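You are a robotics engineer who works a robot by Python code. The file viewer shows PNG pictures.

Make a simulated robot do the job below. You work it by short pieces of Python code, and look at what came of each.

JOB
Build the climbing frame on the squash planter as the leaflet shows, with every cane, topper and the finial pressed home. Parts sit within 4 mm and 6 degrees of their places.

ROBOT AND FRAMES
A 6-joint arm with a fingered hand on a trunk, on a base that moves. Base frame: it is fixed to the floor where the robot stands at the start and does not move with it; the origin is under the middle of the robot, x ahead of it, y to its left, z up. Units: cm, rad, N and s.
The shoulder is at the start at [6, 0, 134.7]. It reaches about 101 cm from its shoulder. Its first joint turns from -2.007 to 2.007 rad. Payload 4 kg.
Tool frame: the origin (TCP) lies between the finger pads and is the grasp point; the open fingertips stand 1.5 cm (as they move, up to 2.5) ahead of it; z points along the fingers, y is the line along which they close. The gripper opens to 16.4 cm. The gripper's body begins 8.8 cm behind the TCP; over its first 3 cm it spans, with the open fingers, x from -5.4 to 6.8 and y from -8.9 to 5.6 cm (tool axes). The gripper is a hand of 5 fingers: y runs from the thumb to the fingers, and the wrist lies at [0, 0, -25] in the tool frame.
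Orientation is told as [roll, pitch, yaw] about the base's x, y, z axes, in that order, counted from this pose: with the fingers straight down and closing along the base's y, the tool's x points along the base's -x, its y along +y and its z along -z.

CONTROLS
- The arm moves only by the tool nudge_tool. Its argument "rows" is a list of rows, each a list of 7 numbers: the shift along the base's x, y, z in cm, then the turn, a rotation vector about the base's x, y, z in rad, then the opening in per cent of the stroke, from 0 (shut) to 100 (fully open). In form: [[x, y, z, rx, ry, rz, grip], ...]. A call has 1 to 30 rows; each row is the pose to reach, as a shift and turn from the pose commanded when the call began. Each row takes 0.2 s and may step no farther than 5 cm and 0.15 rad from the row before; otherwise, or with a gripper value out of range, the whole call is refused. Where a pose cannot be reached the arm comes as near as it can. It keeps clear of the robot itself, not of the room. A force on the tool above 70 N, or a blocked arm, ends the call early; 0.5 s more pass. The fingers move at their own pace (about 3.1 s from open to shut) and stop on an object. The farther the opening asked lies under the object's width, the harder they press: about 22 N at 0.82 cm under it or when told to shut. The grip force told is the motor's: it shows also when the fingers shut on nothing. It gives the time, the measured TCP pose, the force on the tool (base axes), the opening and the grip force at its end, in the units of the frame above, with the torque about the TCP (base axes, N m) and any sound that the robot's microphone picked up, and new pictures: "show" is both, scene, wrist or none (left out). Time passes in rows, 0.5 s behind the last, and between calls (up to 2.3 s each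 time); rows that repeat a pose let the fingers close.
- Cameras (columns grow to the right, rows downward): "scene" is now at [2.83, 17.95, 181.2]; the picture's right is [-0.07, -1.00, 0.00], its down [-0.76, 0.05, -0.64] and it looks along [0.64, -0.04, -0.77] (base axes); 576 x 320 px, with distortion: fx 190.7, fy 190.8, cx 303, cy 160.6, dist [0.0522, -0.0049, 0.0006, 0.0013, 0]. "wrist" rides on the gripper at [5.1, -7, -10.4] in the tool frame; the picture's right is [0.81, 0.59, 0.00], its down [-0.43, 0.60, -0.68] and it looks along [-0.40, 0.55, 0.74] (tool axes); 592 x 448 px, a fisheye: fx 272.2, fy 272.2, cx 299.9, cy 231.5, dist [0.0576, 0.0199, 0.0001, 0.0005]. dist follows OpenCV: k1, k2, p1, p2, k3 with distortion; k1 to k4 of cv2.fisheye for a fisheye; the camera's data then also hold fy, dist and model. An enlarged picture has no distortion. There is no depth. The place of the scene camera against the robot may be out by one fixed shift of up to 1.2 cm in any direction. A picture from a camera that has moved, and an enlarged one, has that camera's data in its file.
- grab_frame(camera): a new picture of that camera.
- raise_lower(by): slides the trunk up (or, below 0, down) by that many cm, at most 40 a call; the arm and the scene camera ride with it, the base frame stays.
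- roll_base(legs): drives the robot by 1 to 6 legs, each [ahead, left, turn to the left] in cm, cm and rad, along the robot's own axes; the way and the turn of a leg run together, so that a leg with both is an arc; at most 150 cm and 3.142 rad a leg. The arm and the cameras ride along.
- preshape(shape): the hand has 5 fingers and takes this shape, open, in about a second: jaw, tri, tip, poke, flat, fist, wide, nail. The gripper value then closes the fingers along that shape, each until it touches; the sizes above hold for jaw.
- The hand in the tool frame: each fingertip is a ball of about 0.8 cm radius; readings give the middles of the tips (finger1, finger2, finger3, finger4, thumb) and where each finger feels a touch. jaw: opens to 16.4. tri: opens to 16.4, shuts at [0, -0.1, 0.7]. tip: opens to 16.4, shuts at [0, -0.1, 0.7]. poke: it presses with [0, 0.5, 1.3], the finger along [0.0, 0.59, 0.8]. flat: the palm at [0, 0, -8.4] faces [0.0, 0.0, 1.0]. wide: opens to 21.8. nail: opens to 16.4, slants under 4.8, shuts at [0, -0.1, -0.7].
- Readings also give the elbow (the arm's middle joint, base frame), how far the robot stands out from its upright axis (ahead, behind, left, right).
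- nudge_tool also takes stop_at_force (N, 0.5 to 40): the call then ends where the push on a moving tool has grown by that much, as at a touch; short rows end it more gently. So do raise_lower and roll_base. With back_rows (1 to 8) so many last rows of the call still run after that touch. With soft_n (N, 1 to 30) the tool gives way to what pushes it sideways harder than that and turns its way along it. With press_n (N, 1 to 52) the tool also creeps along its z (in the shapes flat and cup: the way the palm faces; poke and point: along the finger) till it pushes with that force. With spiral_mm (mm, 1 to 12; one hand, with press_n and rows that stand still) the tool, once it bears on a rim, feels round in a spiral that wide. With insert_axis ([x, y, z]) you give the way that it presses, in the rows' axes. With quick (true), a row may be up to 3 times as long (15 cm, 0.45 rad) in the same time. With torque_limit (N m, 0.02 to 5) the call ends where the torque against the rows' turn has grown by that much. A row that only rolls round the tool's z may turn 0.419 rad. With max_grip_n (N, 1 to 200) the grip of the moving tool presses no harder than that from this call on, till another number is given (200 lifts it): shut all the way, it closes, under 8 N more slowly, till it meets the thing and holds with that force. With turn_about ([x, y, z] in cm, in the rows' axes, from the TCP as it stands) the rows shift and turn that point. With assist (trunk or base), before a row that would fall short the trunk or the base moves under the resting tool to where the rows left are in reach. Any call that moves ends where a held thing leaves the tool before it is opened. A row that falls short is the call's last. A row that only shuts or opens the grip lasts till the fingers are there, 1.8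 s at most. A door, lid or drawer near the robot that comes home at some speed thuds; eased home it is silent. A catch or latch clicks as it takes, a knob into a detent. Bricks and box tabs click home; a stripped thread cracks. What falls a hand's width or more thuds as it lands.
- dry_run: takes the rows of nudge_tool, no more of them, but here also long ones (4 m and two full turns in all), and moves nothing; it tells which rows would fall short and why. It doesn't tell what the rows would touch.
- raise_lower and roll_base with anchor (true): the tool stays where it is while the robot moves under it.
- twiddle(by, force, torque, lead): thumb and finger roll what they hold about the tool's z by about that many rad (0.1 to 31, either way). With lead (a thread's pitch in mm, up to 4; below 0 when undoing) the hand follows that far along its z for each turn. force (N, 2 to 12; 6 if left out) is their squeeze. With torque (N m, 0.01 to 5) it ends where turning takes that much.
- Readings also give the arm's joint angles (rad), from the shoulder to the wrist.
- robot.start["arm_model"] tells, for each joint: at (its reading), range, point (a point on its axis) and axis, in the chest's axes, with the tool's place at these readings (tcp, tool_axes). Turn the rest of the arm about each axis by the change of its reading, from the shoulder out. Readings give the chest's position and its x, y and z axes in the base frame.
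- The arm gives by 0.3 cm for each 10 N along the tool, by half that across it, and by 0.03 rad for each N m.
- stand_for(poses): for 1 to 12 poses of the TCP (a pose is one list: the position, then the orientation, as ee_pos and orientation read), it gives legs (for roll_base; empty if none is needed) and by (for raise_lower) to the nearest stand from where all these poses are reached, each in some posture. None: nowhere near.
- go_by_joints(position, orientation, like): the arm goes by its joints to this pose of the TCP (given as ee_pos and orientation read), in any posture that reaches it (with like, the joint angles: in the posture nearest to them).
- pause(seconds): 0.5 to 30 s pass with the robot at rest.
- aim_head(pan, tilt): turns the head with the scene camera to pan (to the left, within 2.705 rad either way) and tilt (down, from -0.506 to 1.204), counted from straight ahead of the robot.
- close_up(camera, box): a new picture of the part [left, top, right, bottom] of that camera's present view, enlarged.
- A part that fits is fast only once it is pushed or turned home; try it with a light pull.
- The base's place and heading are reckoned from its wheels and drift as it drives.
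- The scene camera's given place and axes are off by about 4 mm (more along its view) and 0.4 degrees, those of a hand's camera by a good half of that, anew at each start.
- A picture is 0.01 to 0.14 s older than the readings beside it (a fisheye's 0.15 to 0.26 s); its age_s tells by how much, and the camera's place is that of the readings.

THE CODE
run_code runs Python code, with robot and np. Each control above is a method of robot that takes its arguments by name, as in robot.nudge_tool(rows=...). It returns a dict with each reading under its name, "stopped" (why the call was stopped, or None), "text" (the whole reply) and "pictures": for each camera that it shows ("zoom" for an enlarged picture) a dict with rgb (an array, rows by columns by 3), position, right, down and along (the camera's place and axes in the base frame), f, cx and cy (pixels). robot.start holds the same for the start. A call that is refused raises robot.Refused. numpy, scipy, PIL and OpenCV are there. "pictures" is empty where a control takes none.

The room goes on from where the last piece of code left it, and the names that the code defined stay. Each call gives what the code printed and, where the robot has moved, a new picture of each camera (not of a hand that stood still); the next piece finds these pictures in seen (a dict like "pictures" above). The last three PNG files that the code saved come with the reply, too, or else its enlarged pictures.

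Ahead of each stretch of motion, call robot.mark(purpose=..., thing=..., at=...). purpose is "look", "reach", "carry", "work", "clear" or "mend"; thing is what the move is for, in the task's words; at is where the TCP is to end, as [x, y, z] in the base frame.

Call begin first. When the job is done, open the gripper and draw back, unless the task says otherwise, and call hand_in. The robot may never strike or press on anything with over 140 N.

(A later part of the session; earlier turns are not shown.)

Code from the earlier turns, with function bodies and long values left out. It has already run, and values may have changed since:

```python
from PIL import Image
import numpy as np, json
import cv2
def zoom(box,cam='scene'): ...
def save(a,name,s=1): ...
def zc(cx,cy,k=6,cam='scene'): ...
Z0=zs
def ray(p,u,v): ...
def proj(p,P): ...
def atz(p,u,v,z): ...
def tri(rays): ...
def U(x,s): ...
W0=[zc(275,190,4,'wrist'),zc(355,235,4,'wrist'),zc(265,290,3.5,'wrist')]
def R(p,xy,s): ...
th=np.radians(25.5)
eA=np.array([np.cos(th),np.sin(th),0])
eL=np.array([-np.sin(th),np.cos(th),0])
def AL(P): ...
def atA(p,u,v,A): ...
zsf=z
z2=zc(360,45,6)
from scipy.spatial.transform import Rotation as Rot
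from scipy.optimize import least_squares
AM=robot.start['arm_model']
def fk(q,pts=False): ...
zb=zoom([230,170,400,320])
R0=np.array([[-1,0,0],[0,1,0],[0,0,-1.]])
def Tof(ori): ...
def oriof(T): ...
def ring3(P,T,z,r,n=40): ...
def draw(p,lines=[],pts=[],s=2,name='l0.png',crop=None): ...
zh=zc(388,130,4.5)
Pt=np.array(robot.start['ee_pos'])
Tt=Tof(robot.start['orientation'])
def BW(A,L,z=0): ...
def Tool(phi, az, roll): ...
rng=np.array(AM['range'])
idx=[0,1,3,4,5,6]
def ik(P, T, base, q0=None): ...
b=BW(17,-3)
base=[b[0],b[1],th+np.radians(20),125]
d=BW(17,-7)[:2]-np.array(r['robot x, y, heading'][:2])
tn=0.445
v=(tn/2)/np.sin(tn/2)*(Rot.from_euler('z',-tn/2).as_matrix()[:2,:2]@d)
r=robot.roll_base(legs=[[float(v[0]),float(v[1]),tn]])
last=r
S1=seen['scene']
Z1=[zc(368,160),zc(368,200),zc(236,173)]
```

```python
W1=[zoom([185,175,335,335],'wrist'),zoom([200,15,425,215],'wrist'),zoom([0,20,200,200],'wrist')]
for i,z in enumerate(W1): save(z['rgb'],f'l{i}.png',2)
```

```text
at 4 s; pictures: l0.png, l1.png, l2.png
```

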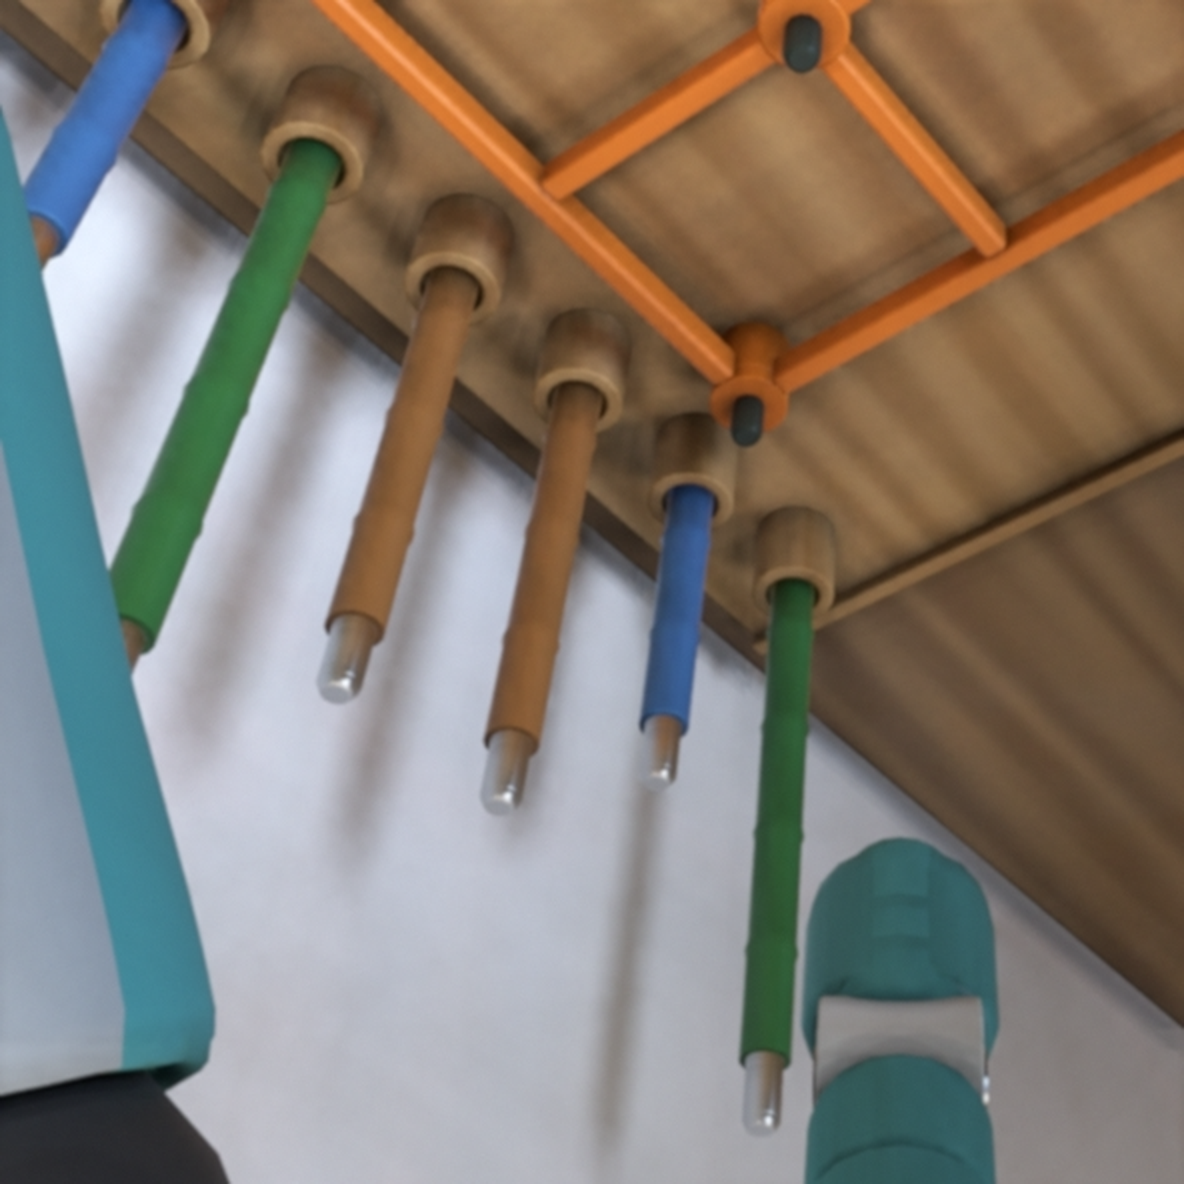

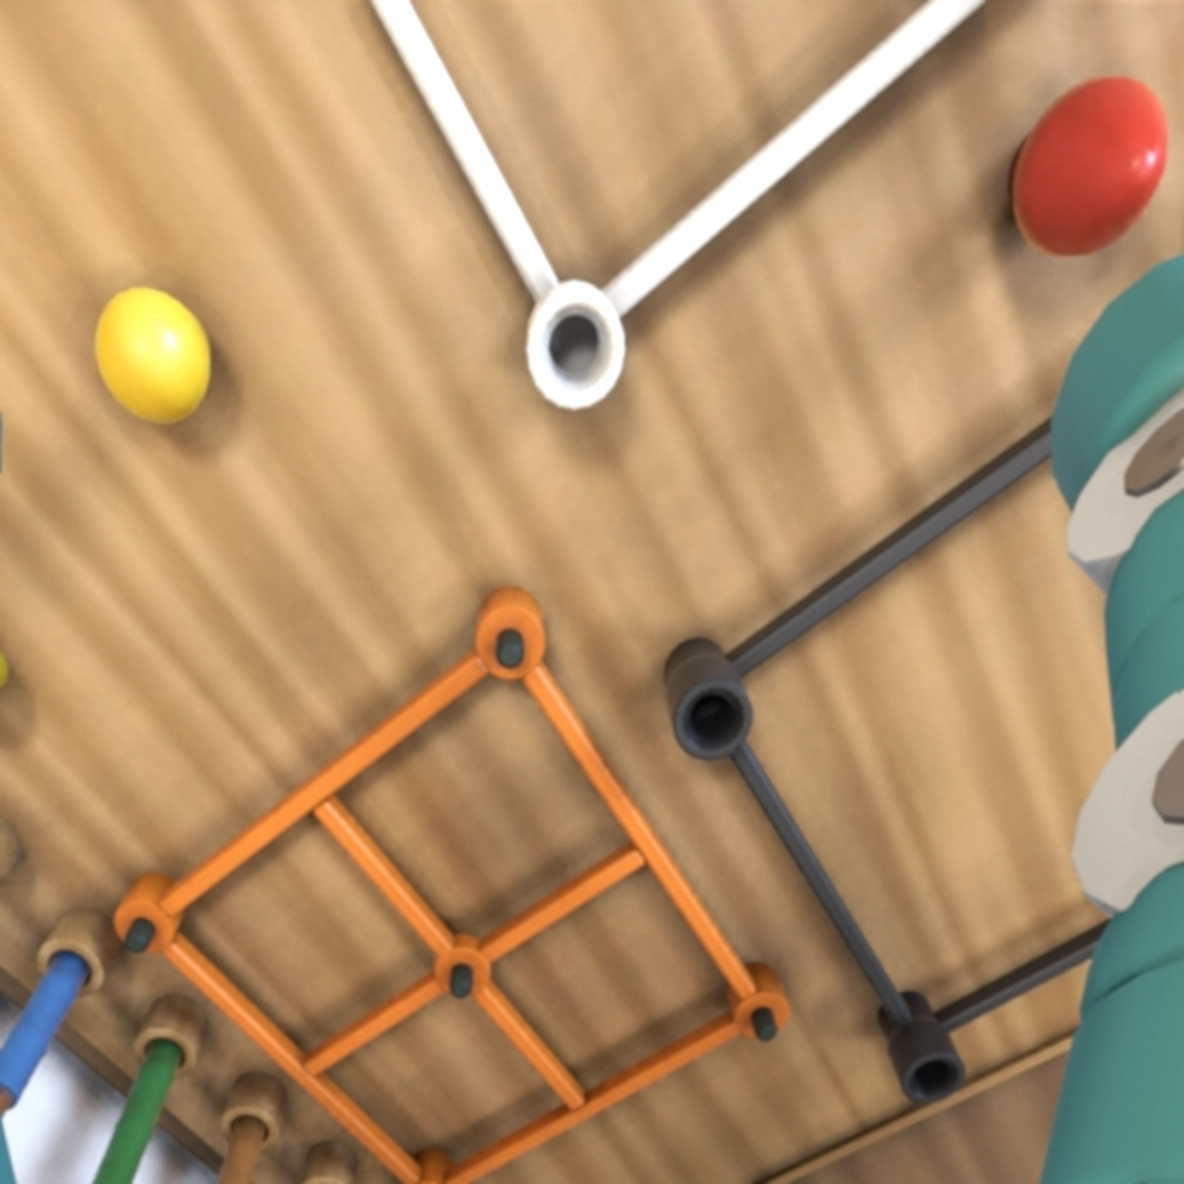

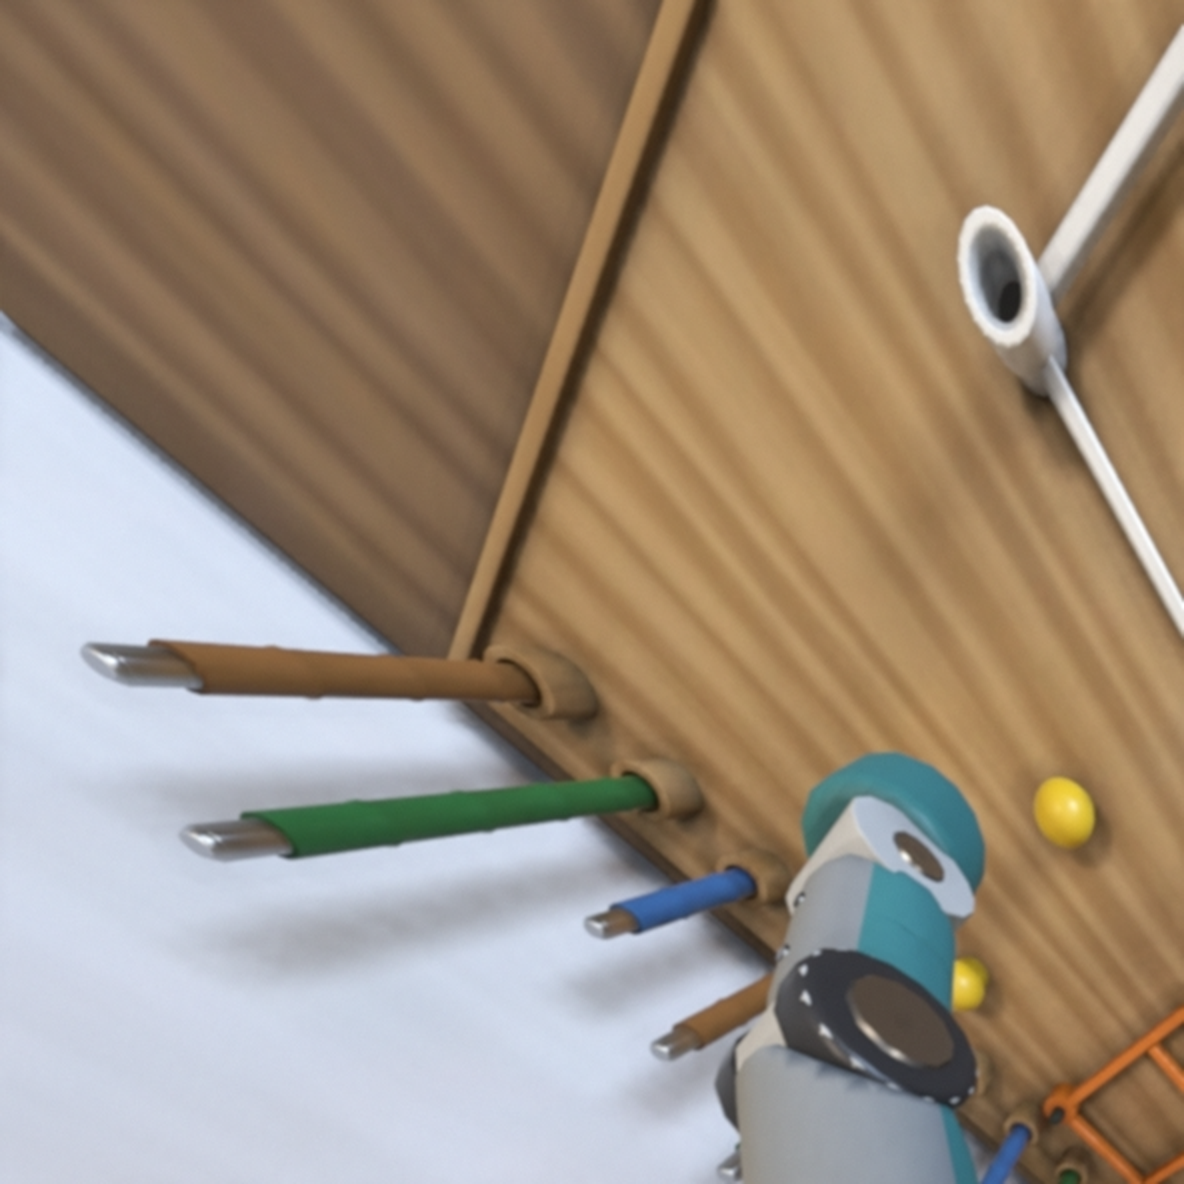

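```python
OBS=[]  # name, picture, cam, stand, u, v, sigma(px of picture)
def add(p,cam,stand,s,d,sig=0.7):
    for k,(a,b) in d.items(): OBS.append((k,p,cam,stand,U(a,s),U(b,s),sig))
add(Z0[0],'s',0,2.5,dict(zip(['c%d'%i for i in range(1,13)],[(202,353),(309,421),(389,339),(476,305),(558,220),(644,293),(724,262),(807,130),(882,153),(954,175),(1041,43),(1107,67)])))
add(Z0[0],'s',0,2.5,dict(oFL=(387,572),oFR=(669,457),oC=(606,619),oNR=(832,666),y1=(982,547),y2=(992,428),y3=(932,366),y4=(833,422)))
add(Z0[1],'s',0,2.5,dict(oNL=(313,304),wA=(760,193),wB=(1036,72),wC=(1246,299),wD=(958,440),bE=(264,394),bF=(569,252),bG=(765,501),bH=(446,667),fin=(821,386)))
add(Z0[2],'s',0,2.5,dict(FL=(427,255),FR=(849,94),NR=(925,398),NL=(470,588)))
add(W0[0],'w',0,2,dict(wA=(682,975),wB=(167,770),wC=(385,293),wD=(968,588)),1)
add(W0[1],'w',0,2,dict(bE=(661,890),bF=(266,745),bG=(558,400),bH=(992,598),fin=(353,441)),1)
add(W0[2],'w',0,2,dict(c1=(1031,1014),c2=(940,843),c4=(757,868),c5=(653,921),c6=(568,740),c7=(467,711),c8=(323,841),c9=(227,729),oNR=(797,327),oC=(873,496),oFR=(630,538),oNL=(1131,451),y1=(510,271),y2=(329,331),y3=(295,409),y4=(454,444)),1)
add(Z1[0],'s',1,2.5,dict(c1=(159,110),c2=(249,220),c3=(370,158),c4=(478,151),c5=(607,88),c7=(784,191),c11=(1268,54),oFL=(280,409),oFR=(642,387),oC=(506,543),oNL=(357,714),oNR=(753,689),y1=(981,619),y2=(1039,483),y3=(990,387),y4=(850,412)))
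add(Z1[1],'s',1,2.5,dict(bE=(268,200),bF=(676,168),bG=(813,551),bH=(365,592),wA=(929,185),wD=(1079,573),fin=(929,441)))
add(Z1[2],'s',1,2.5,dict(FL=(545,169),FR=(947,150),NR=(898,478),NL=(456,499)))
add(W1[0],'w',1,2,dict(c1=(761,1126),c2=(658,783),c3=(500,803),c4=(339,691),oFL=(746,431),oC=(801,53)),1)
add(W1[1],'w',1,2,dict(oNR=(510,654),oC=(460,985),oFR=(138,941),oNL=(765,1028),wA=(576,344),bF=(713,717),bE=(933,1076),y1=(153,355)),1)
add(W1[2],'w',1,2,dict(c12=(98,660),c11=(195,840),c10=(595,927),c9=(660,1050),wB=(997,276),y1=(1064,812)),1.5)
def corr(p,e,od=None,pe=None):
    C=np.stack([p['right'],p['down'],p['along']],1);u_,_,vt=np.linalg.svd(C);C=u_@vt
    pos=p['position']+C@e[:3];C=C@Rot.from_rotvec(e[3:6]).as_matrix()
    if pe is not None: pos=pos+pe[:3];C=Rot.from_rotvec(pe[3:]).as_matrix()@C
    if od is not None:
        Rz=Rot.from_euler('z',od[2]).as_matrix();pos=Rz@pos+np.array([od[0],od[1],0]);C=Rz@C
    q=dict(p);q.update(position=pos,right=C[:,0],down=C[:,1],along=C[:,2]);return q
SQ=[['wA','wB','wC','wD'],['bE','bF','bG','bH'],['oFL','oFR','oNR','oNL'],['FL','FR','NR','NL']]
SAMEZ=[['c1','c5','c8','c11'],['c2','c6','c7','c10'],['c3','c4','c9','c12'],['y1','y2','y3','y4'],['wA','wB','wC','wD','bE','bF','bG','bH'],['oFL','oFR','oNR','oNL','oC'],['FL','FR','NR','NL']]
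PT={};CAL={'s':np.zeros(6),'w':np.zeros(6),'od':np.zeros(3),'side':14.8}
EXTRA=[]
def BA(verbose=True):
    names=sorted({o[0] for o in OBS})
    key=lambda o:(o[2],tuple(np.round(o[1]['position'],2)))
    shots=sorted({key(o) for o in OBS})
    for n in names:
        if n not in PT: PT[n]=tri([ray(o[1],o[4],o[5]) for o in OBS if o[0]==n])[0]
    x0=np.r_[CAL['s'],CAL['w'],CAL['od'],CAL['side'],np.zeros(6*len(shots)),np.concatenate([PT[n] for n in names])]
    groups={}
    for o in OBS: groups.setdefault(id(o[1]),[]).append(o)
    ns=16+6*len(shots)
    def f(x,rep=False):
        P={n:x[ns+3*i:ns+3+3*i] for i,n in enumerate(names)};res=[]
        for g in groups.values():
            o=g[0];k=shots.index(key(o))
            q=corr(o[1],x[:6] if o[2]=='s' else x[6:12],x[12:15] if o[3]==0 else None,x[16+6*k:22+6*k])
            uv=np.atleast_2d(proj(q,[P[a[0]] for a in g]))
            e=(uv-np.array([[a[4],a[5]] for a in g]))/np.array([[a[6]] for a in g]);res.append(e.ravel())
            if rep: print(o[2],o[3],'rms',np.sqrt((e**2).mean()).round(2),[(a[0],b.round(1)) for a,b in zip(g,e) if np.abs(b).max()>2.5])
        res+= [x[:3]/.7,x[3:6]/.006,x[6:9]/.2,x[9:12]/.004,x[12:14]/1.,x[14:15]/.02,(x[16:ns].reshape(-1,6)/[.04,.04,.04,.0012,.0012,.0012]).ravel()]
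        for s in SQ:
            if all(n in P for n in s):
                res.append([(np.linalg.norm(P[s[i]]-P[s[(i+1)%4]])-x[15])/.02 for i in range(4)]+[(np.linalg.norm(P[s[0]]-P[s[2]])-np.linalg.norm(P[s[1]]-P[s[3]]))/.02])
        for s in SAMEZ:
            s=[n for n in s if n in P]
            if len(s)>1: res.append([(P[n][2]-P[s[0]][2])/.03 for n in s[1:]])
        for fn in EXTRA: res.append(fn(P,x))
        return np.concatenate(res)
    r=least_squares(f,x0,loss='soft_l1',f_scale=2.,x_scale='jac');x=r.x
    CAL.update(s=x[:6],w=x[6:12],od=x[12:15],side=x[15])
    for i,n in enumerate(names): PT[n]=x[ns+3*i:ns+3+3*i]
    if verbose:
        f(x,True);print({k:np.round(v,4).tolist() for k,v in CAL.items()})
        cov=np.linalg.inv(r.jac.T@r.jac);sd=np.sqrt(np.diag(cov))
        for i,n in enumerate(names):
            if verbose is True or n in verbose: print(n,AL(PT[n]),sd[ns+3*i:ns+3+3*i])
BA()
```

```text
s 0 rms 0.42 []
s 0 rms 0.44 []
s 0 rms 0.3 []
w 0 rms 0.45 []
w 0 rms 0.33 []
w 0 rms 0.36 []
s 1 rms 0.46 []
s 1 rms 0.37 []
s 1 rms 0.36 []
w 1 rms 0.33 []
w 1 rms 0.36 []
w 1 rms 0.33 []
{'s': [0.3488, -0.1216, 0.0525, 0.004, 0.0044, 0.0067], 'w': [0.0184, 0.0132, 0.0164, 0.0013, -0.0001, -0.004], 'od': [0.0438, -0.3242, 0.0078], 'side': 14.5564}
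FL [91.55 47.73 92.54] [0.4  0.56 0.34]
FR [91.32 33.18 92.55] [0.36 0.49 0.34]
NL [76.99 47.96 92.54] [0.4  0.53 0.34]
NR [76.76 33.4  92.54] [0.36 0.46 0.35]
bE [ 72.56 -11.42  85.98] [0.22 0.26 0.3 ]
bF [ 72.83 -25.97  85.97] [0.21 0.22 0.3 ]
bG [ 58.28 -26.24  85.98] [0.22 0.21 0.3 ]
bH [ 58.   -11.69  85.98] [0.24 0.24 0.3 ]
c1 [94.15 -9.85 98.54] [0.26 0.3  0.25]
c10 [ 93.89 -47.14  92.5 ] [0.3  0.24 0.27]
c11 [ 93.93 -51.37  98.54] [0.3  0.24 0.25]
c12 [ 93.95 -55.51  95.5 ] [0.32 0.24 0.26]
c2 [ 94.12 -13.94  92.5 ] [0.26 0.29 0.27]
c3 [ 94.11 -18.12  95.5 ] [0.25 0.27 0.26]
c4 [ 94.1  -22.24  95.5 ] [0.26 0.26 0.26]
c5 [ 94.06 -26.43  98.54] [0.26 0.25 0.25]
c6 [ 94.   -30.58  92.49] [0.27 0.25 0.27]
c7 [ 94.01 -34.72  92.49] [0.27 0.24 0.27]
c8 [ 93.95 -38.88  98.54] [0.28 0.24 0.25]
c9 [ 93.95 -43.02  95.5 ] [0.28 0.23 0.26]
fin [ 61.14 -30.66  87.21] [0.22 0.21 0.3 ]
oC [ 83.75 -22.86  84.82] [0.23 0.24 0.3 ]
oFL [ 91.01 -15.57  84.83] [0.25 0.28 0.3 ]
oFR [ 91.02 -30.13  84.82] [0.25 0.24 0.3 ]
oNL [ 76.45 -15.59  84.82] [0.22 0.25 0.3 ]
oNR [ 76.47 -30.14  84.83] [0.22 0.22 0.3 ]
wA [ 71.43 -34.62  85.98] [0.21 0.21 0.3 ]
wB [ 71.3  -49.17  85.97] [0.23 0.22 0.3 ]
wC [ 56.74 -49.04  85.97] [0.23 0.23 0.3 ]
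wD [ 56.88 -34.48  85.98] [0.22 0.21 0.3 ]
y1 [ 79.48 -40.02  84.16] [0.23 0.21 0.31]
y2 [ 85.63 -44.59  84.16] [0.27 0.22 0.31]
y3 [ 90.56 -44.38  84.16] [0.28 0.23 0.31]
y4 [ 89.67 -38.33  84.16] [0.27 0.23 0.31]
at 4 s; pictures: none, as the robot has not moved
```

```python
def C(p,stand=1):
    cam='w' if p['rgb'].shape[1]==592 else 's'
    return corr(p,CAL[cam],CAL['od'] if stand==0 else None)
za=zc(520,50,5);zb2=zc(215,50,5);zc2=zc(360,45,5)
save(za['rgb'],'l0.png',2);save(zb2['rgb'],'l1.png',2);save(zc2['rgb'],'l2.png',2)
```

```text
Traceback (most recent call last):
  File "code14", line 5, in <module>
    za=zc(520,50,5);zb2=zc(215,50,5);zc2=zc(360,45,5)
  File "code2", line 12, in zc
    return zoom([cx-w/2,cy-h/2,cx+w/2,cy+h/2],cam)
  File "code2", line 4, in zoom
    return robot.close_up(camera=cam,box=[float(b) for b in box])['pictures']['zoom']
           ~~~~~~~~~~~~~~^^^^^^^^^^^^^^^^^^^^^^^^^^^^^^^^^^^^^^^^
Refused: 577.6 is not a number from 0 to 576
at 4 s; pictures: none, as the robot has not moved
```

```python
def zc(cx,cy,k=6,cam='scene'):
    W,H=(576,320) if cam=='scene' else (592,448)
    w,h=W/k,H/k
    if cam!='scene': w=h=W/k
    cx=np.clip(cx,w/2+.01,W-w/2-.01);cy=np.clip(cy,h/2+.01,H-h/2-.01)
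    return zoom([cx-w/2,cy-h/2,cx+w/2,cy+h/2],cam)
za=zc(510,50,5);zb2=zc(215,50,5);zc2=zc(360,45,5)
save(za['rgb'],'l0.png',2);save(zb2['rgb'],'l1.png',2);save(zc2['rgb'],'l2.png',2)
```

```text
at 4 s; pictures: l0.png, l1.png, l2.png
```

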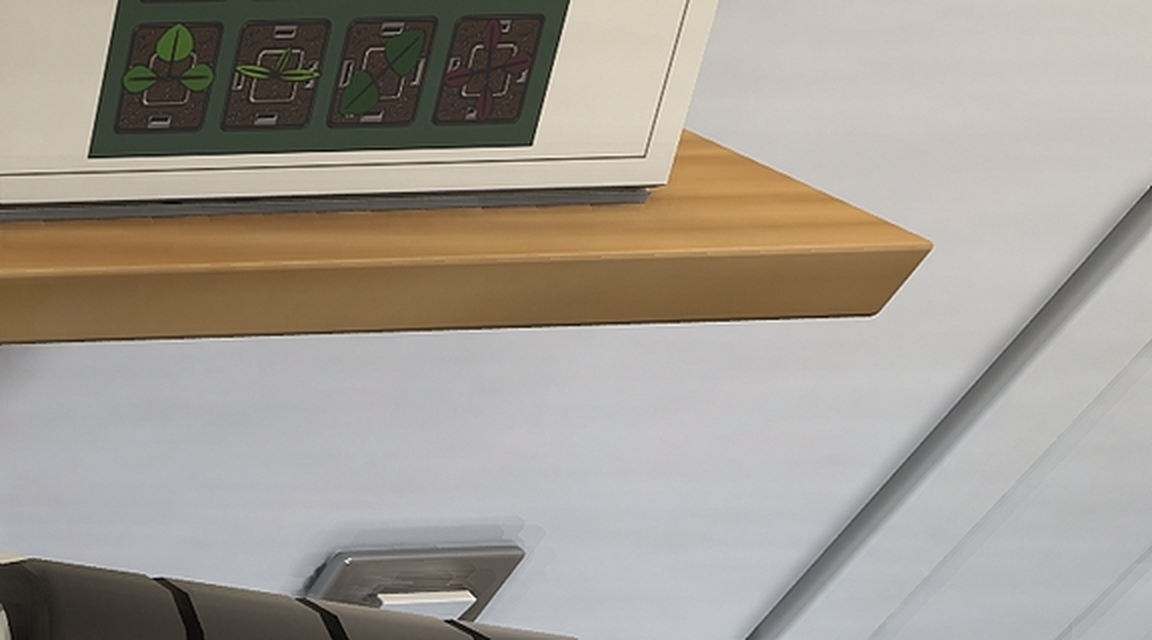

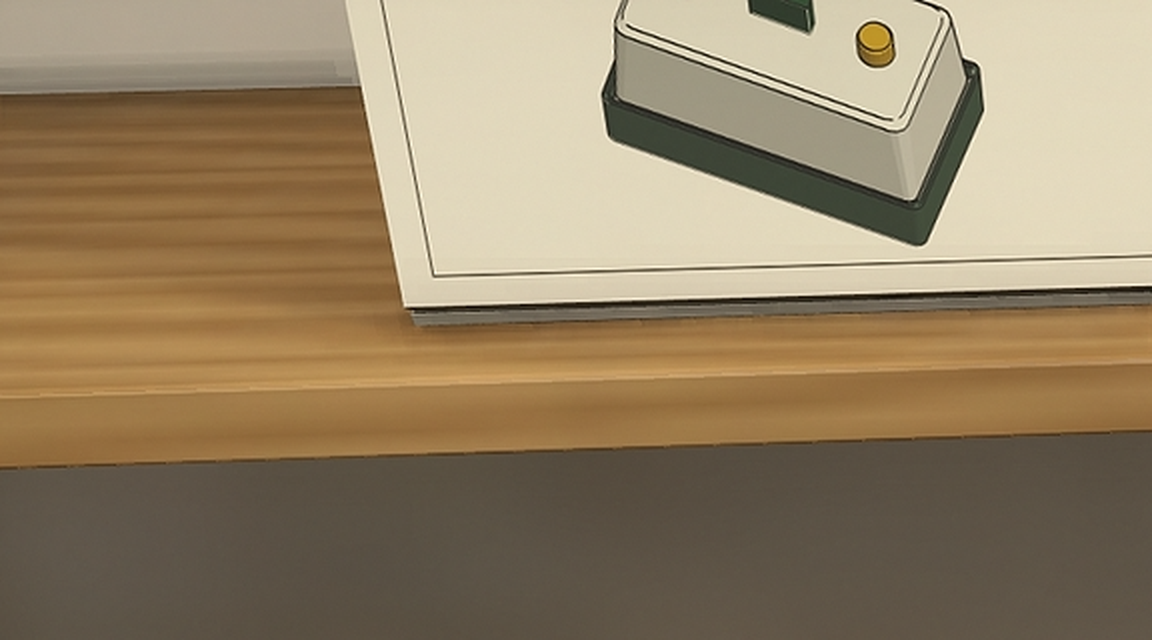

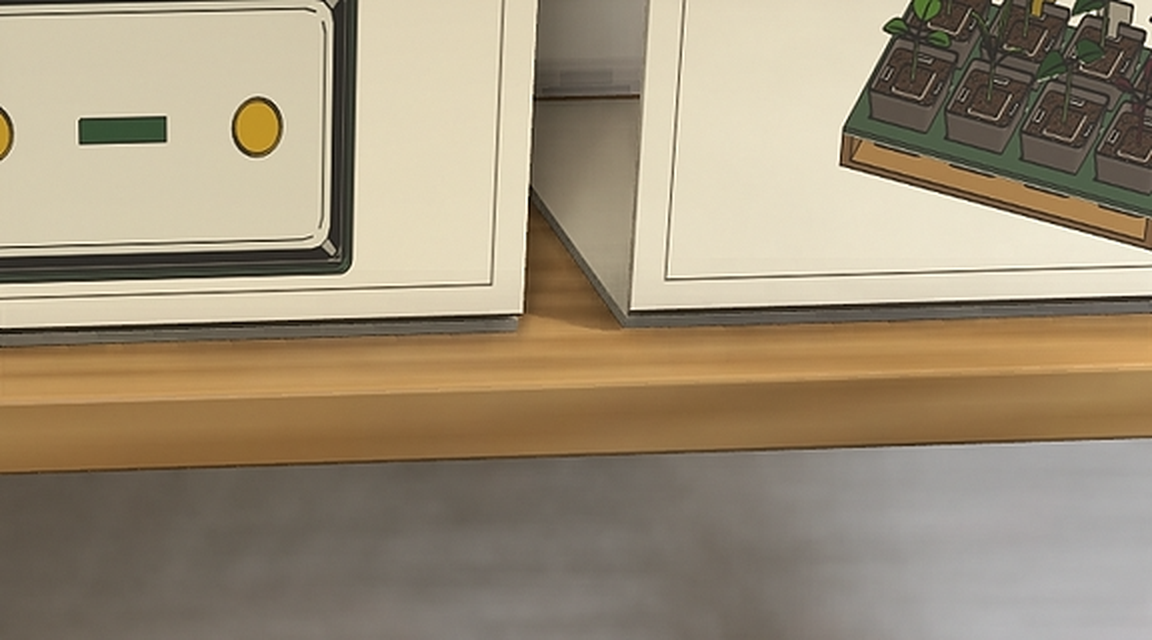

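```python
for n,(p,a,s),(q,b) in [('shelf top corner',(z2,(812,290),2),(za,(934,245))),('shelf low corner',(z2,(799,346),2),(za,(876,314))),('leaf',(z2,(626,271),2),(za,(666,184))),('switch',(z2,(688,521),2),(za,(523,548))),('leafL',(zsf,(410,358),2.5),(zb2,(404,307))),('leafR',(zsf,(927,238),2.5),(zc2,(523,313)))]:
    P,e=tri([R(C(p,0),a,s),R(C(q),b,2)]);print(n,AL(P),e)
def atAz(p,xy,s,A=None,z=None):
    return AL(atA(C(p),U(xy[0],s),U(xy[1],s),A) if A else atz(C(p),U(xy[0],s),U(xy[1],s),z))
print('front low',[atAz(zb2,x,2,A=77.5) for x in [(2,467),(1150,431)]],'front top',[atAz(zb2,x,2,A=77.5) for x in [(2,398),(1150,363)]],'back',atAz(zb2,(180,90),2,z=150.5))
def cyl(P,z0,z1,r):
    return [ring3(np.array([P[0],P[1],0]),np.eye(3),z,r) for z in (z0,z1)]
L=[]
for n in ('c1','c2','c3','c4'):
    P=PT[n];L+=cyl(P,P[2]-.15,P[2]-1.8,.4)+cyl(P,P[2]-1.8,84.0,.6)+cyl(P,81.4,84,1.1)
draw(C(W1[0]),L,[],2,'l0.png')
L=[]
for n in ('bE','bF','bG','bH'):
    P=PT[n];L+=cyl(P,P[2],P[2]-2.4,1.1)+cyl(P,P[2]-2.4,81.4,.95)
for n in ('oNL','oNR'):
    P=PT[n];L+=cyl(P,83.6,81.4,1.0)+cyl(P,83.6,P[2],.35)
P=PT['fin'];L+=cyl(P,81.4,82.6,.85)+cyl(P,84.3,84.3,1.5)
P=PT['y1'];L+=cyl(P,81.4,82.6,.85)+cyl(P,84.16,84.16,1.3)
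draw(C(Z1[1]),L,[],2.5,'l1.png')
L=[]
for n in ('FL','FR','NL','NR'):
    P=PT[n];L+=cyl(P,P[2],P[2]-2.4,1.1)+cyl(P,P[2],P[2],.75)
draw(C(Z1[2]),L,[],2.5,'l2.png')
```

```text
shelf top corner [ 74.44 -59.55 150.06] [0.05, 0.05]
shelf low corner [ 74.76 -59.99 148.07] [0.08, 0.08]
leaf [ 77.57 -53.48 150.75] [0.03, 0.03]
switch [ 99.38 -83.54 127.92] [0.08, 0.08]
leafL [ 76.16  33.23 151.43] [0.07, 0.07]
leafR [ 76.47  -7.75 151.21] [0.06, 0.06]
front low [array([ 77.5 ,  46.22, 147.15]), array([ 77.5 ,  14.56, 147.08])] front top [array([ 77.5 ,  45.23, 148.95]), array([ 77.5 ,  14.35, 148.9 ])] back [ 97.84  46.61 150.5 ]
at 4 s; pictures: l0.png, l1.png, l2.png
```

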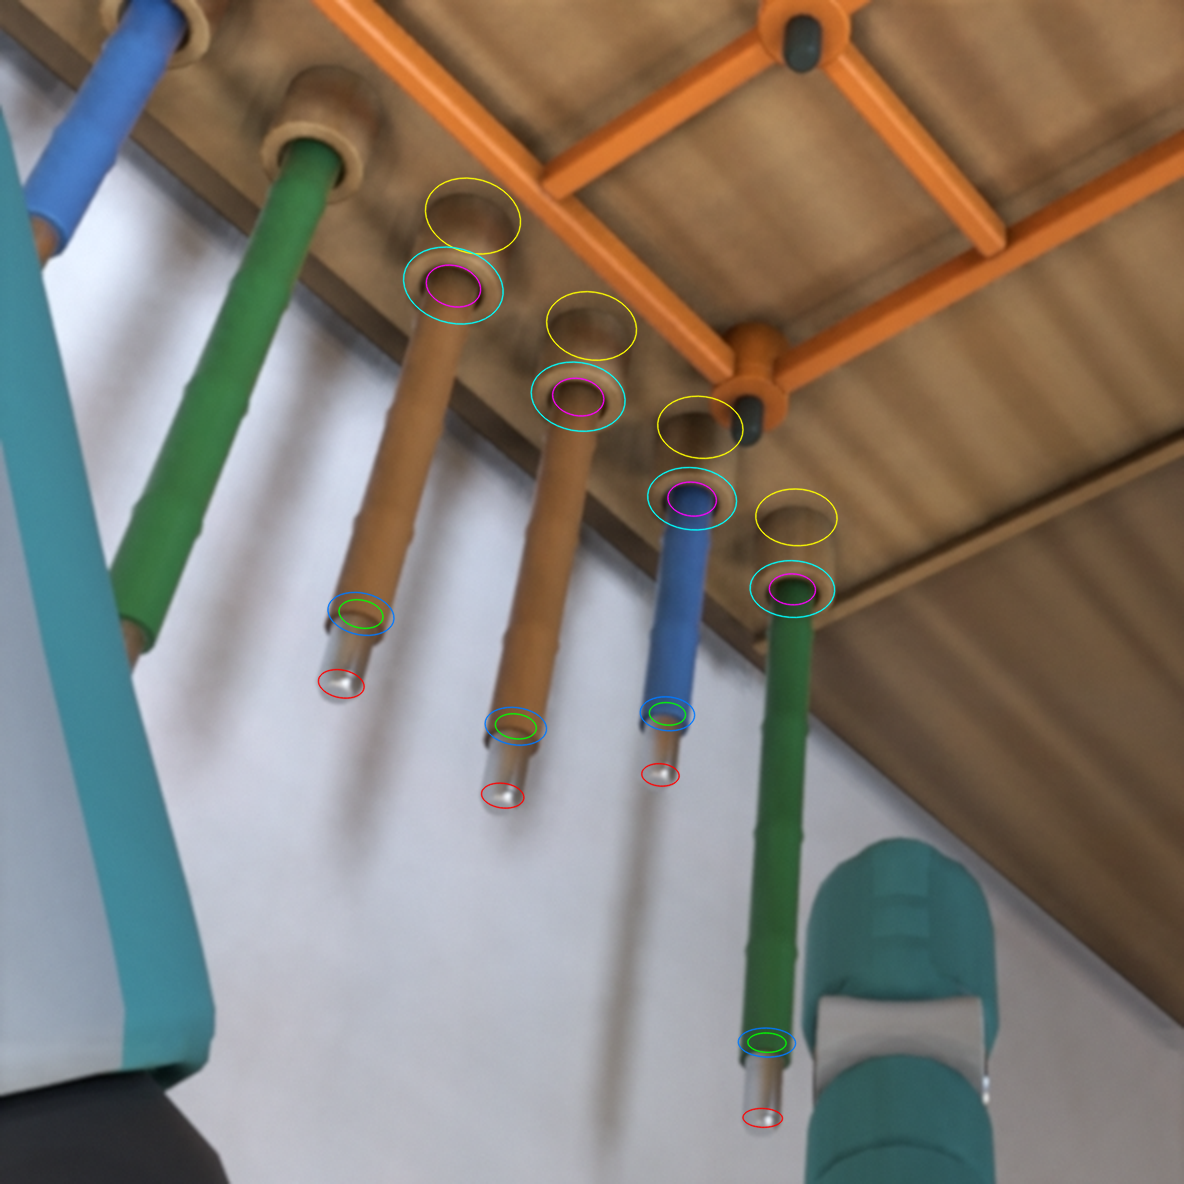

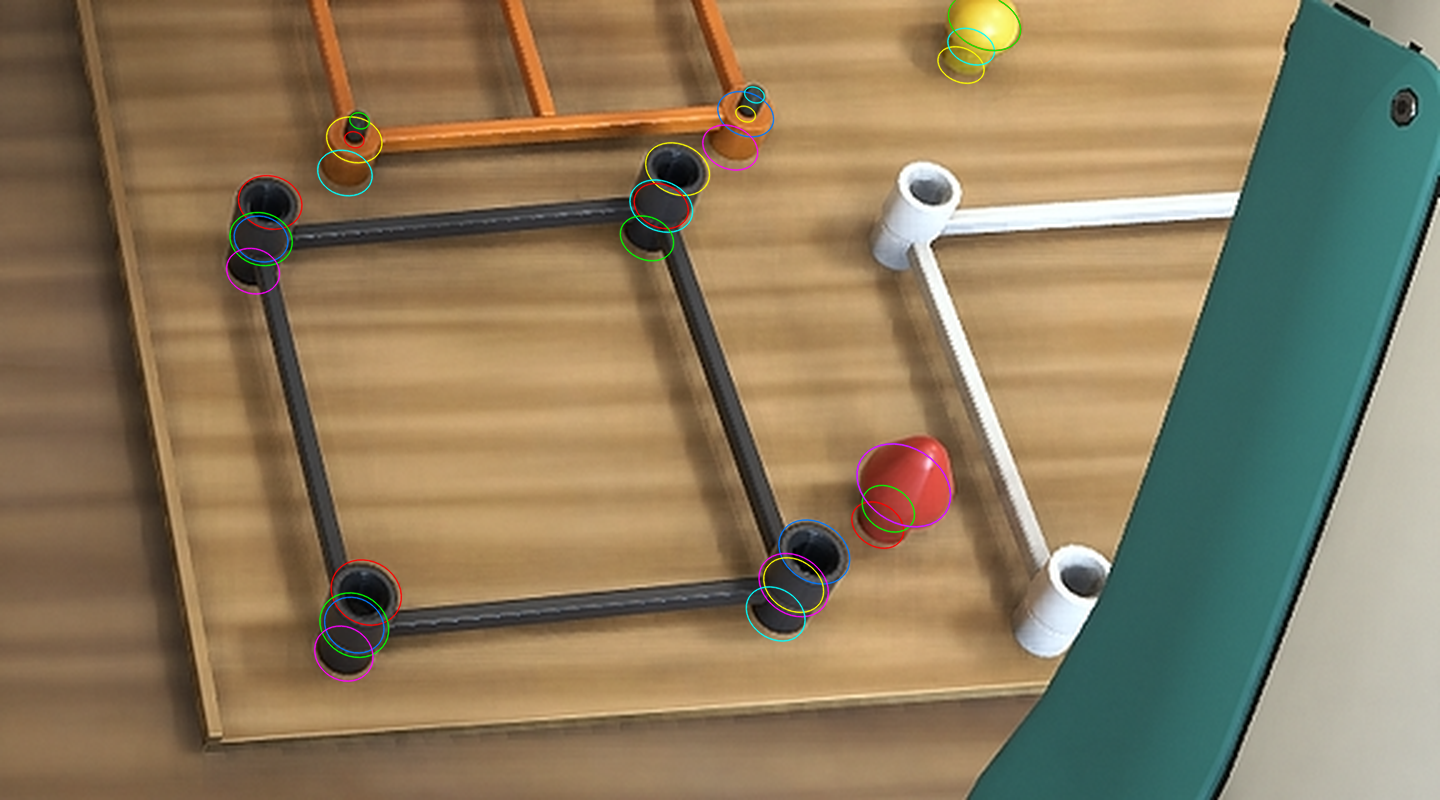

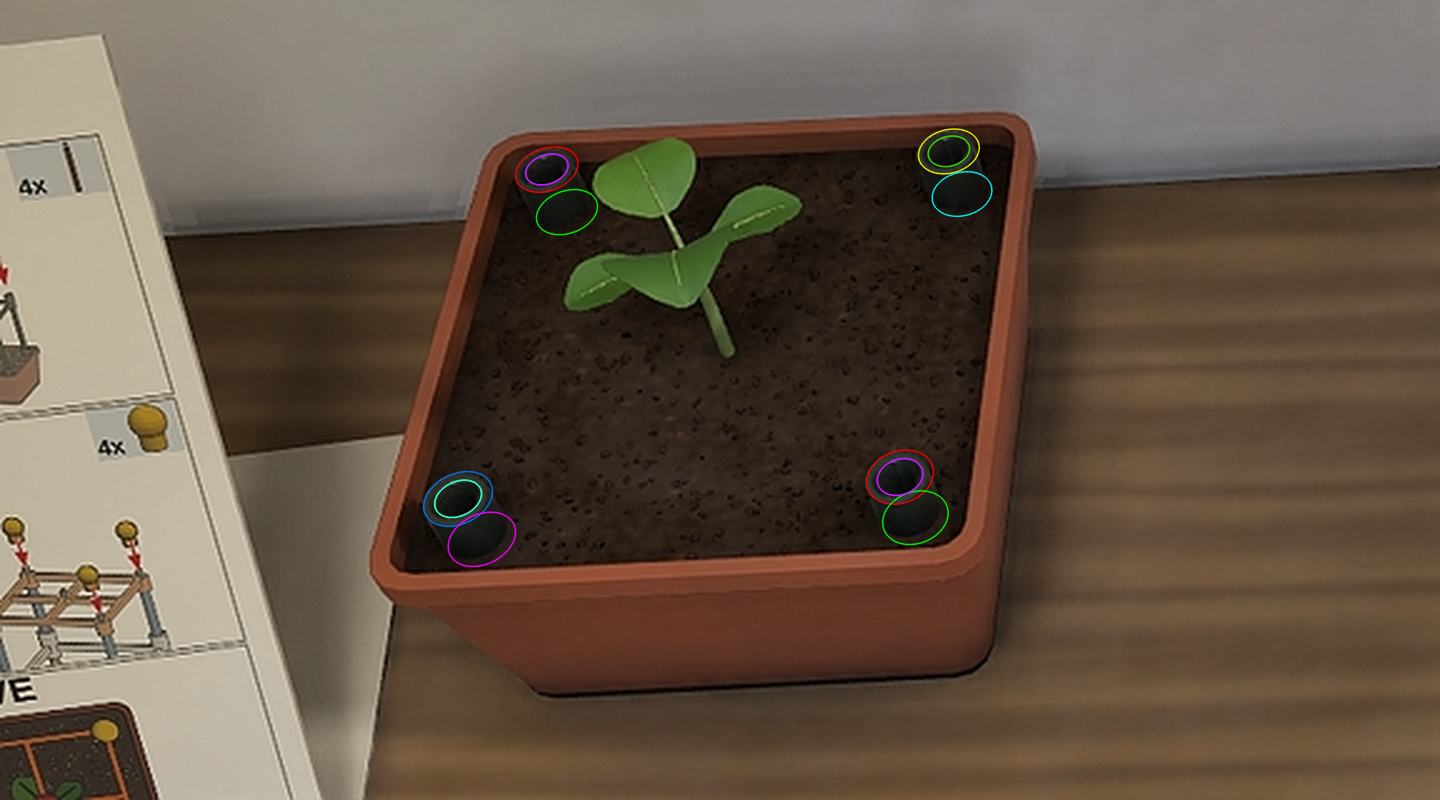

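```python
ZV=np.array([0,0,1.]);TRAY=82.0
def upd(r):
    global last
    last=r;return r
def pose(r=None):
    r=r or last;return np.array(r['ee_pos'],float),Tof(r['orientation'])
def basep(r=None):
    r=r or last;c=r['chest position'];return [c[0],c[1],r['robot x, y, heading'][2],c[2]]
def qnow(r=None): return np.array((r or last)['joint angles'])[idx]
def fkw(v,base=None,pts=False):
    base=base or basep();q=np.zeros(7);q[idx]=v;P,T,o=fk(q,True)
    Rb=Rot.from_euler('z',base[2]).as_matrix();b=np.array([base[0],base[1],base[3]])
    return (Rb@P+b,Rb@T,[Rb@p+b for p in o]) if pts else (Rb@P+b,Rb@T)
FA=np.radians([-18,54,126,198,270])
def gp(r): return float(np.clip((2*r-1.6)/16.4*100,0,100))
def rp(g): return (g*.164+1.6)/2
def spheres(r):
    S=[]
    for a in FA:
        u=np.array([np.cos(a),np.sin(a),0])
        for rr,z,rad in [(r,.7,.85),(r+.7*max(0,(9-r)/8),-1,.95),(max(r*.8+1.2,4.0),-3.7,1.0),(max(r*.4+2.9,4.2),-6.3,.9),(4.2,-9,1.2),(3.8,-11,1.5)]: S.append(np.r_[u*rr+[0,0,z],rad])
    S+=[[0,0,-12,3.6],[0,0,-15,3.3],[0,0,-18,3.7],[0,0,-21,3.9],[0,0,-25,5.5],[5.1,-7,-10.9,2.0],[3.6,-5,-11.5,1.2]]
    return np.array(S)
BOX={'wall':([99.3,-200,0],[120,200,300]),'shelf':([73.6,-60,148.3],[100,110,190]),'bench':([50,-70,0],[100,110,TRAY]),'planter':([74,30.5,80],[94.5,51,92.6]),'plant':([79,35,90],[90,47,99.5])}
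CAPS={}
def setcaps():
    for i in range(1,13): P=PT['c%d'%i];CAPS['c%d'%i]=(np.r_[P[:2],TRAY],P-.4*ZV,.5)
    for n in ['y1','y2','y3','y4']: CAPS[n]=(np.r_[PT[n][:2],TRAY],PT[n],1.25)
    CAPS['fin']=(np.r_[PT['fin'][:2],TRAY],PT['fin']-1.2*ZV,1.45)
    for s,nm in zip(SQ[:3],'wbo'):
        for i,n in enumerate(s):
            CAPS[n]=(np.r_[PT[n][:2],TRAY],PT[n]-.6*ZV,1.0);CAPS[nm+'bar%d'%i]=(np.r_[PT[n][:2],83.5],np.r_[PT[s[(i+1)%4]][:2],83.5],.45)
    CAPS['leafedge']=(BW(68.5,54.5,82),BW(86,56,106),1.0);CAPS['leafedge2']=(BW(68.5,60,82),BW(86,61,106),1.0)
setcaps()
def clear(P,T,r,skip=(),extra=None,q=None):
    S=spheres(r);X=P+S[:,:3]@T.T;rad=S[:,3]
    if extra is not None: X=np.r_[X,P+extra[:,:3]@T.T];rad=np.r_[rad,extra[:,3]]
    if q is not None:
        o=fkw(q,pts=True)[2];X=np.r_[X,[o[5]+(o[3]-o[5])*t for t in (.15,.3,.5,.75,1)]];rad=np.r_[rad,[5.2,5.4,5.8,6.2,7.5]]
    Y=np.stack([X@eA,X@eL,X[:,2]],1);out={}
    for n,(lo,hi) in BOX.items():
        if n not in skip: out[n]=(np.linalg.norm(np.maximum(0,np.maximum(np.array(lo)-Y,Y-np.array(hi))),axis=1)-rad).min()
    for n,(a,b,cr) in CAPS.items():
        if n in skip: continue
        t=np.clip((X-a)@(b-a)/((b-a)@(b-a)),0,1);out[n]=(np.linalg.norm(X-a-t[:,None]*(b-a),axis=1)-rad-cr).min()
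    return out
def check(path,skip=(),extra=None,show=4,verbose=False):
    q=qnow();worst={};mx=0;er=0;Q=[]
    for i,(P,T,g) in enumerate(path):
        q2,e=ik(P,T,basep(),q);mx=max(mx,np.abs(q2-q).max());er=max(er,e);q=q2;Q.append(q)
        if verbose: print(i,AL(P),q,round(e,2))
        for n,v in clear(P,T,rp(g),skip,extra,q).items():
            if n not in worst or v<worst[n][0]: worst[n]=(round(float(v),1),i)
    Q=np.array(Q)
    print('rows',len(path),'max dq',round(mx,2),'ik err',round(er,2),'min|q5|',np.abs(Q[:,4]).min().round(2),'q end',q,'clear',sorted(worst.items(),key=lambda a:a[1][0])[:show])
    return Q
def rows_of(path,ref=None):
    P,T=ref or pose()
    return [[float(x) for x in np.r_[p-P,Rot.from_matrix(t@T.T).as_rotvec(),g]] for p,t,g in path]
def TCP(c,T): return c-0.7*T[:,2]
Tg=Tool(11,0,54)
cpre=PT['c1']-1.0*ZV-4.5*Tg[:,2]
qg=[s for s in ik(TCP(cpre,Tg),Tg,basep()) if s[4]<0 and abs(s[3])<1.5][0];print(qg,qnow(),fkw(qnow())[0]-pose()[0])
q0=qnow();n=26;path=[]
for i in range(1,n+1):
    s=i/n;s=.5*s+.5*(3*s*s-2*s**3)
    P,T=fkw(q0+(qg-q0)*s);path.append((P,T,100+(gp(3.0)-100)*min(1,i/14)))
Q=check(path,verbose=True)
```

```text
[ 0.06  0.94  2.02 -0.07 -1.2   0.64] [ 0.42  0.59  1.61  0.    0.94 -1.99] [-0.3  -0.08  0.2 ]
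0 [ 76.23 -30.5  105.69] [ 0.41  0.59  1.62 -0.    0.9  -1.93] 0.0
1 [ 77.08 -30.32 104.85] [ 0.4   0.6   1.63 -0.    0.84 -1.86] 0.0
2 [ 78.03 -30.08 103.94] [ 0.39  0.61  1.64 -0.01  0.78 -1.79] 0.0
3 [ 79.07 -29.78 102.98] [ 0.38  0.62  1.66 -0.01  0.71 -1.7 ] 0.0
4 [ 80.18 -29.4  101.99] [ 0.37  0.64  1.67 -0.01  0.63 -1.61] 0.0
5 [ 81.33 -28.95 101.02] [ 0.35  0.65  1.69 -0.01  0.55 -1.51] 0.0
6 [ 82.51 -28.41 100.07] [ 0.34  0.67  1.7  -0.01  0.46 -1.4 ] 0.0
7 [ 83.68 -27.78  99.18] [ 0.32  0.68  1.72 -0.02  0.37 -1.29] 0.0
8 [ 84.83 -27.05  98.37] [ 0.31  0.7   1.74 -0.02  0.28 -1.17] 0.0
9 [ 85.93 -26.24  97.65] [ 0.29  0.71  1.76 -0.02  0.18 -1.05] 0.0
10 [ 86.96 -25.33  97.03] [ 0.27  0.73  1.78 -0.03  0.08 -0.93] 0.0
11 [ 87.89 -24.33  96.53] [ 0.26  0.75  1.8  -0.03 -0.03 -0.8 ] 0.0
12 [ 88.72 -23.27  96.14] [ 0.24  0.76  1.82 -0.03 -0.13 -0.67] 0.0
13 [ 89.43 -22.14  95.88] [ 0.22  0.78  1.84 -0.04 -0.23 -0.55] 0.0
14 [ 90.   -20.96  95.74] [ 0.21  0.8   1.86 -0.04 -0.33 -0.42] 0.0
15 [ 90.43 -19.75  95.7 ] [ 0.19  0.81  1.87 -0.04 -0.43 -0.3 ] 0.0
16 [ 90.73 -18.53  95.77] [ 0.17  0.83  1.89 -0.05 -0.53 -0.18] 0.0
17 [ 90.88 -17.32  95.93] [ 0.16  0.85  1.91 -0.05 -0.63 -0.06] 0.0
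18 [ 90.91 -16.13  96.16] [ 0.14  0.86  1.93 -0.05 -0.72  0.05] 0.0
19 [ 90.82 -14.98  96.46] [ 0.13  0.88  1.95 -0.05 -0.81  0.16] 0.0
20 [ 90.64 -13.9   96.79] [ 0.11  0.89  1.96 -0.06 -0.89  0.26] 0.0
21 [ 90.38 -12.89  97.16] [ 0.1   0.9   1.98 -0.06 -0.96  0.35] 0.0
22 [ 90.07 -11.97  97.53] [ 0.09  0.91  1.99 -0.06 -1.03  0.44] 0.0
23 [ 89.72 -11.15  97.89] [ 0.08  0.92  2.   -0.06 -1.1   0.52] 0.0
24 [ 89.37 -10.44  98.23] [ 0.07  0.93  2.01 -0.06 -1.15  0.58] 0.0
25 [89.05 -9.85 98.53] [ 0.06  0.94  2.02 -0.07 -1.2   0.64] 0.0
rows 26 max dq 0.13 ik err 0.0 min|q5| 0.03 q end [ 0.06  0.94  2.02 -0.07 -1.2   0.64] clear [('c3', (0.9, 15)), ('c1', (1.6, 21)), ('c4', (1.6, 14)), ('c5', (1.9, 11))]
at 4 s; pictures: none, as the robot has not moved
```

```python
q0=qnow();n=30;path=[]
for i in range(1,n+1):
    s=i/n;s=.6*s+.4*(3*s*s-2*s**3)
    q=q0+(qg-q0)*s+np.sin(np.pi*s)*np.array([0,-.13,.06,0,0,0])
    P,T=fkw(q);path.append((P,T,100+(gp(3.0)-100)*min(1,i/15)))
Q=check(path)
rows=rows_of(path);d=robot.dry_run(rows=rows);print(d['text'])
def brief(r):
    P,T=pose(r)
    print('t',r['t'],'stopped',r['stopped'],'tipsC',AL(P+.7*T[:,2]),'F(A,L,z)',AL(np.array(r['contact_force'])),'w',r['grip_width'],'gf',r['gripper_force'],'q',qnow(r))
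    for l in r['text'].split('\n'):
        if not l.startswith(('t:','ee_pos','orientation','contact_force','ft_torque','grip_width','gripper_force','shape','fingertips','joint angles','elbow','trunk travel','robot x','stands out','chest','head pan')): print('   ',l)
steps=np.diff(np.r_[np.zeros((1,7)),rows],axis=0);print(np.linalg.norm(steps[:,:3],axis=1).max())
```

```text
rows 30 max dq 0.11 ik err 0.0 min|q5| 0.04 q end [ 0.06  0.94  2.02 -0.07 -1.2   0.64] clear [('c1', (1.5, 24)), ('c3', (3.2, 23)), ('c5', (4.2, 17)), ('c2', (4.5, 23))]
every row is in reach
fingertips at the last pose, as now bent (base frame): [[81.9, 37.7, 101.1], [86.6, 30.5, 107.3], [89.2, 22.3, 101.2], [86.1, 24.5, 91.3], [81.5, 34.0, 91.3]]
1.1874804548627287
at 4 s; pictures: scene, wrist
```

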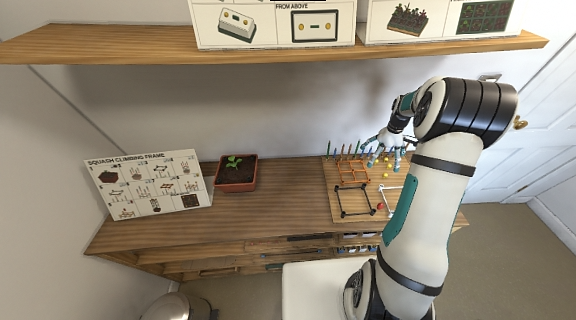

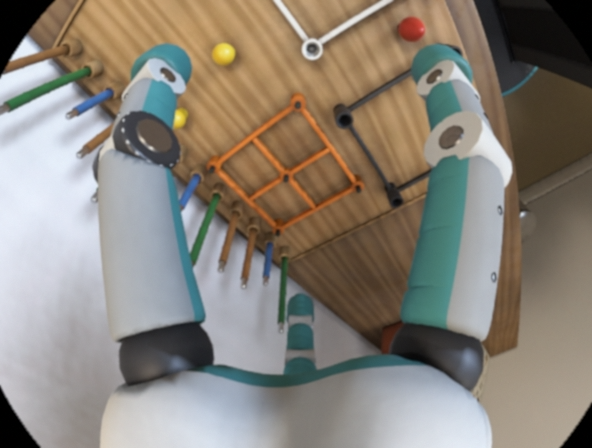

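```python
robot.mark(purpose='reach',thing='green cane',at=TCP(PT['c1']-ZV,Tg).tolist())
r=upd(robot.nudge_tool(rows=rows));brief(r);print(r['fingertips'])
CMD=(path[-1][0],path[-1][1]);print(pose()[0]-CMD[0],Rot.from_matrix(pose()[1]@CMD[1].T).as_rotvec().round(4).tolist())
```

```text
t 10.4 stopped None tipsC [89.7  -9.72 98.35] F(A,L,z) [ 0.08  0.63 -0.9 ] w 4.44 gf 0.0 q [ 0.06  0.94  2.03 -0.06 -1.21  0.64]
    joints allow a turn about the tool's z of: [2.269, -3.491]
[[2.83, -0.78, 0.59], [1.73, 2.36, 0.53], [-1.79, 2.49, 0.79], [-2.94, -0.88, 0.54], [-0.04, -3.01, 0.62]]
[-0.09  0.11 -0.05] [0.0024, -0.001, -0.0037]
at 10 s; pictures: scene, wrist
```

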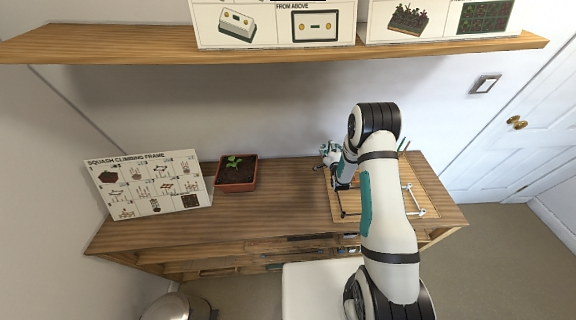

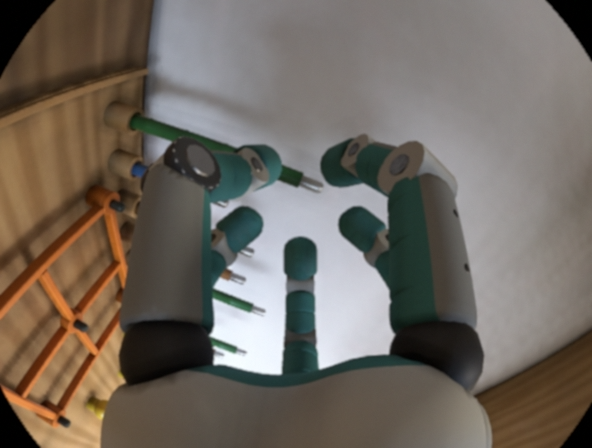

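```python
W2=[zc(280,240,3.2,'wrist'),zoom([20,170,190,440],'wrist')];Z2=zc(332,160,6)
Pc,Tc=pose()
draw(C(W2[0]),[],[PT[n] for n in ('c1','c3','c4','c5','c8')]+[Pc+Tc@np.array(f) for f in last['fingertips']],2,'l0.png')
draw(C(W2[1]),[],[PT[n] for n in ('oFL','oFR','oC')],2,'l1.png')
draw(C(Z2),[],[Pc+Tc@np.array(f) for f in last['fingertips']]+[PT['c1']],2.5,'l2.png')
```

```text
at 10 s; pictures: l0.png, l1.png, l2.png
```

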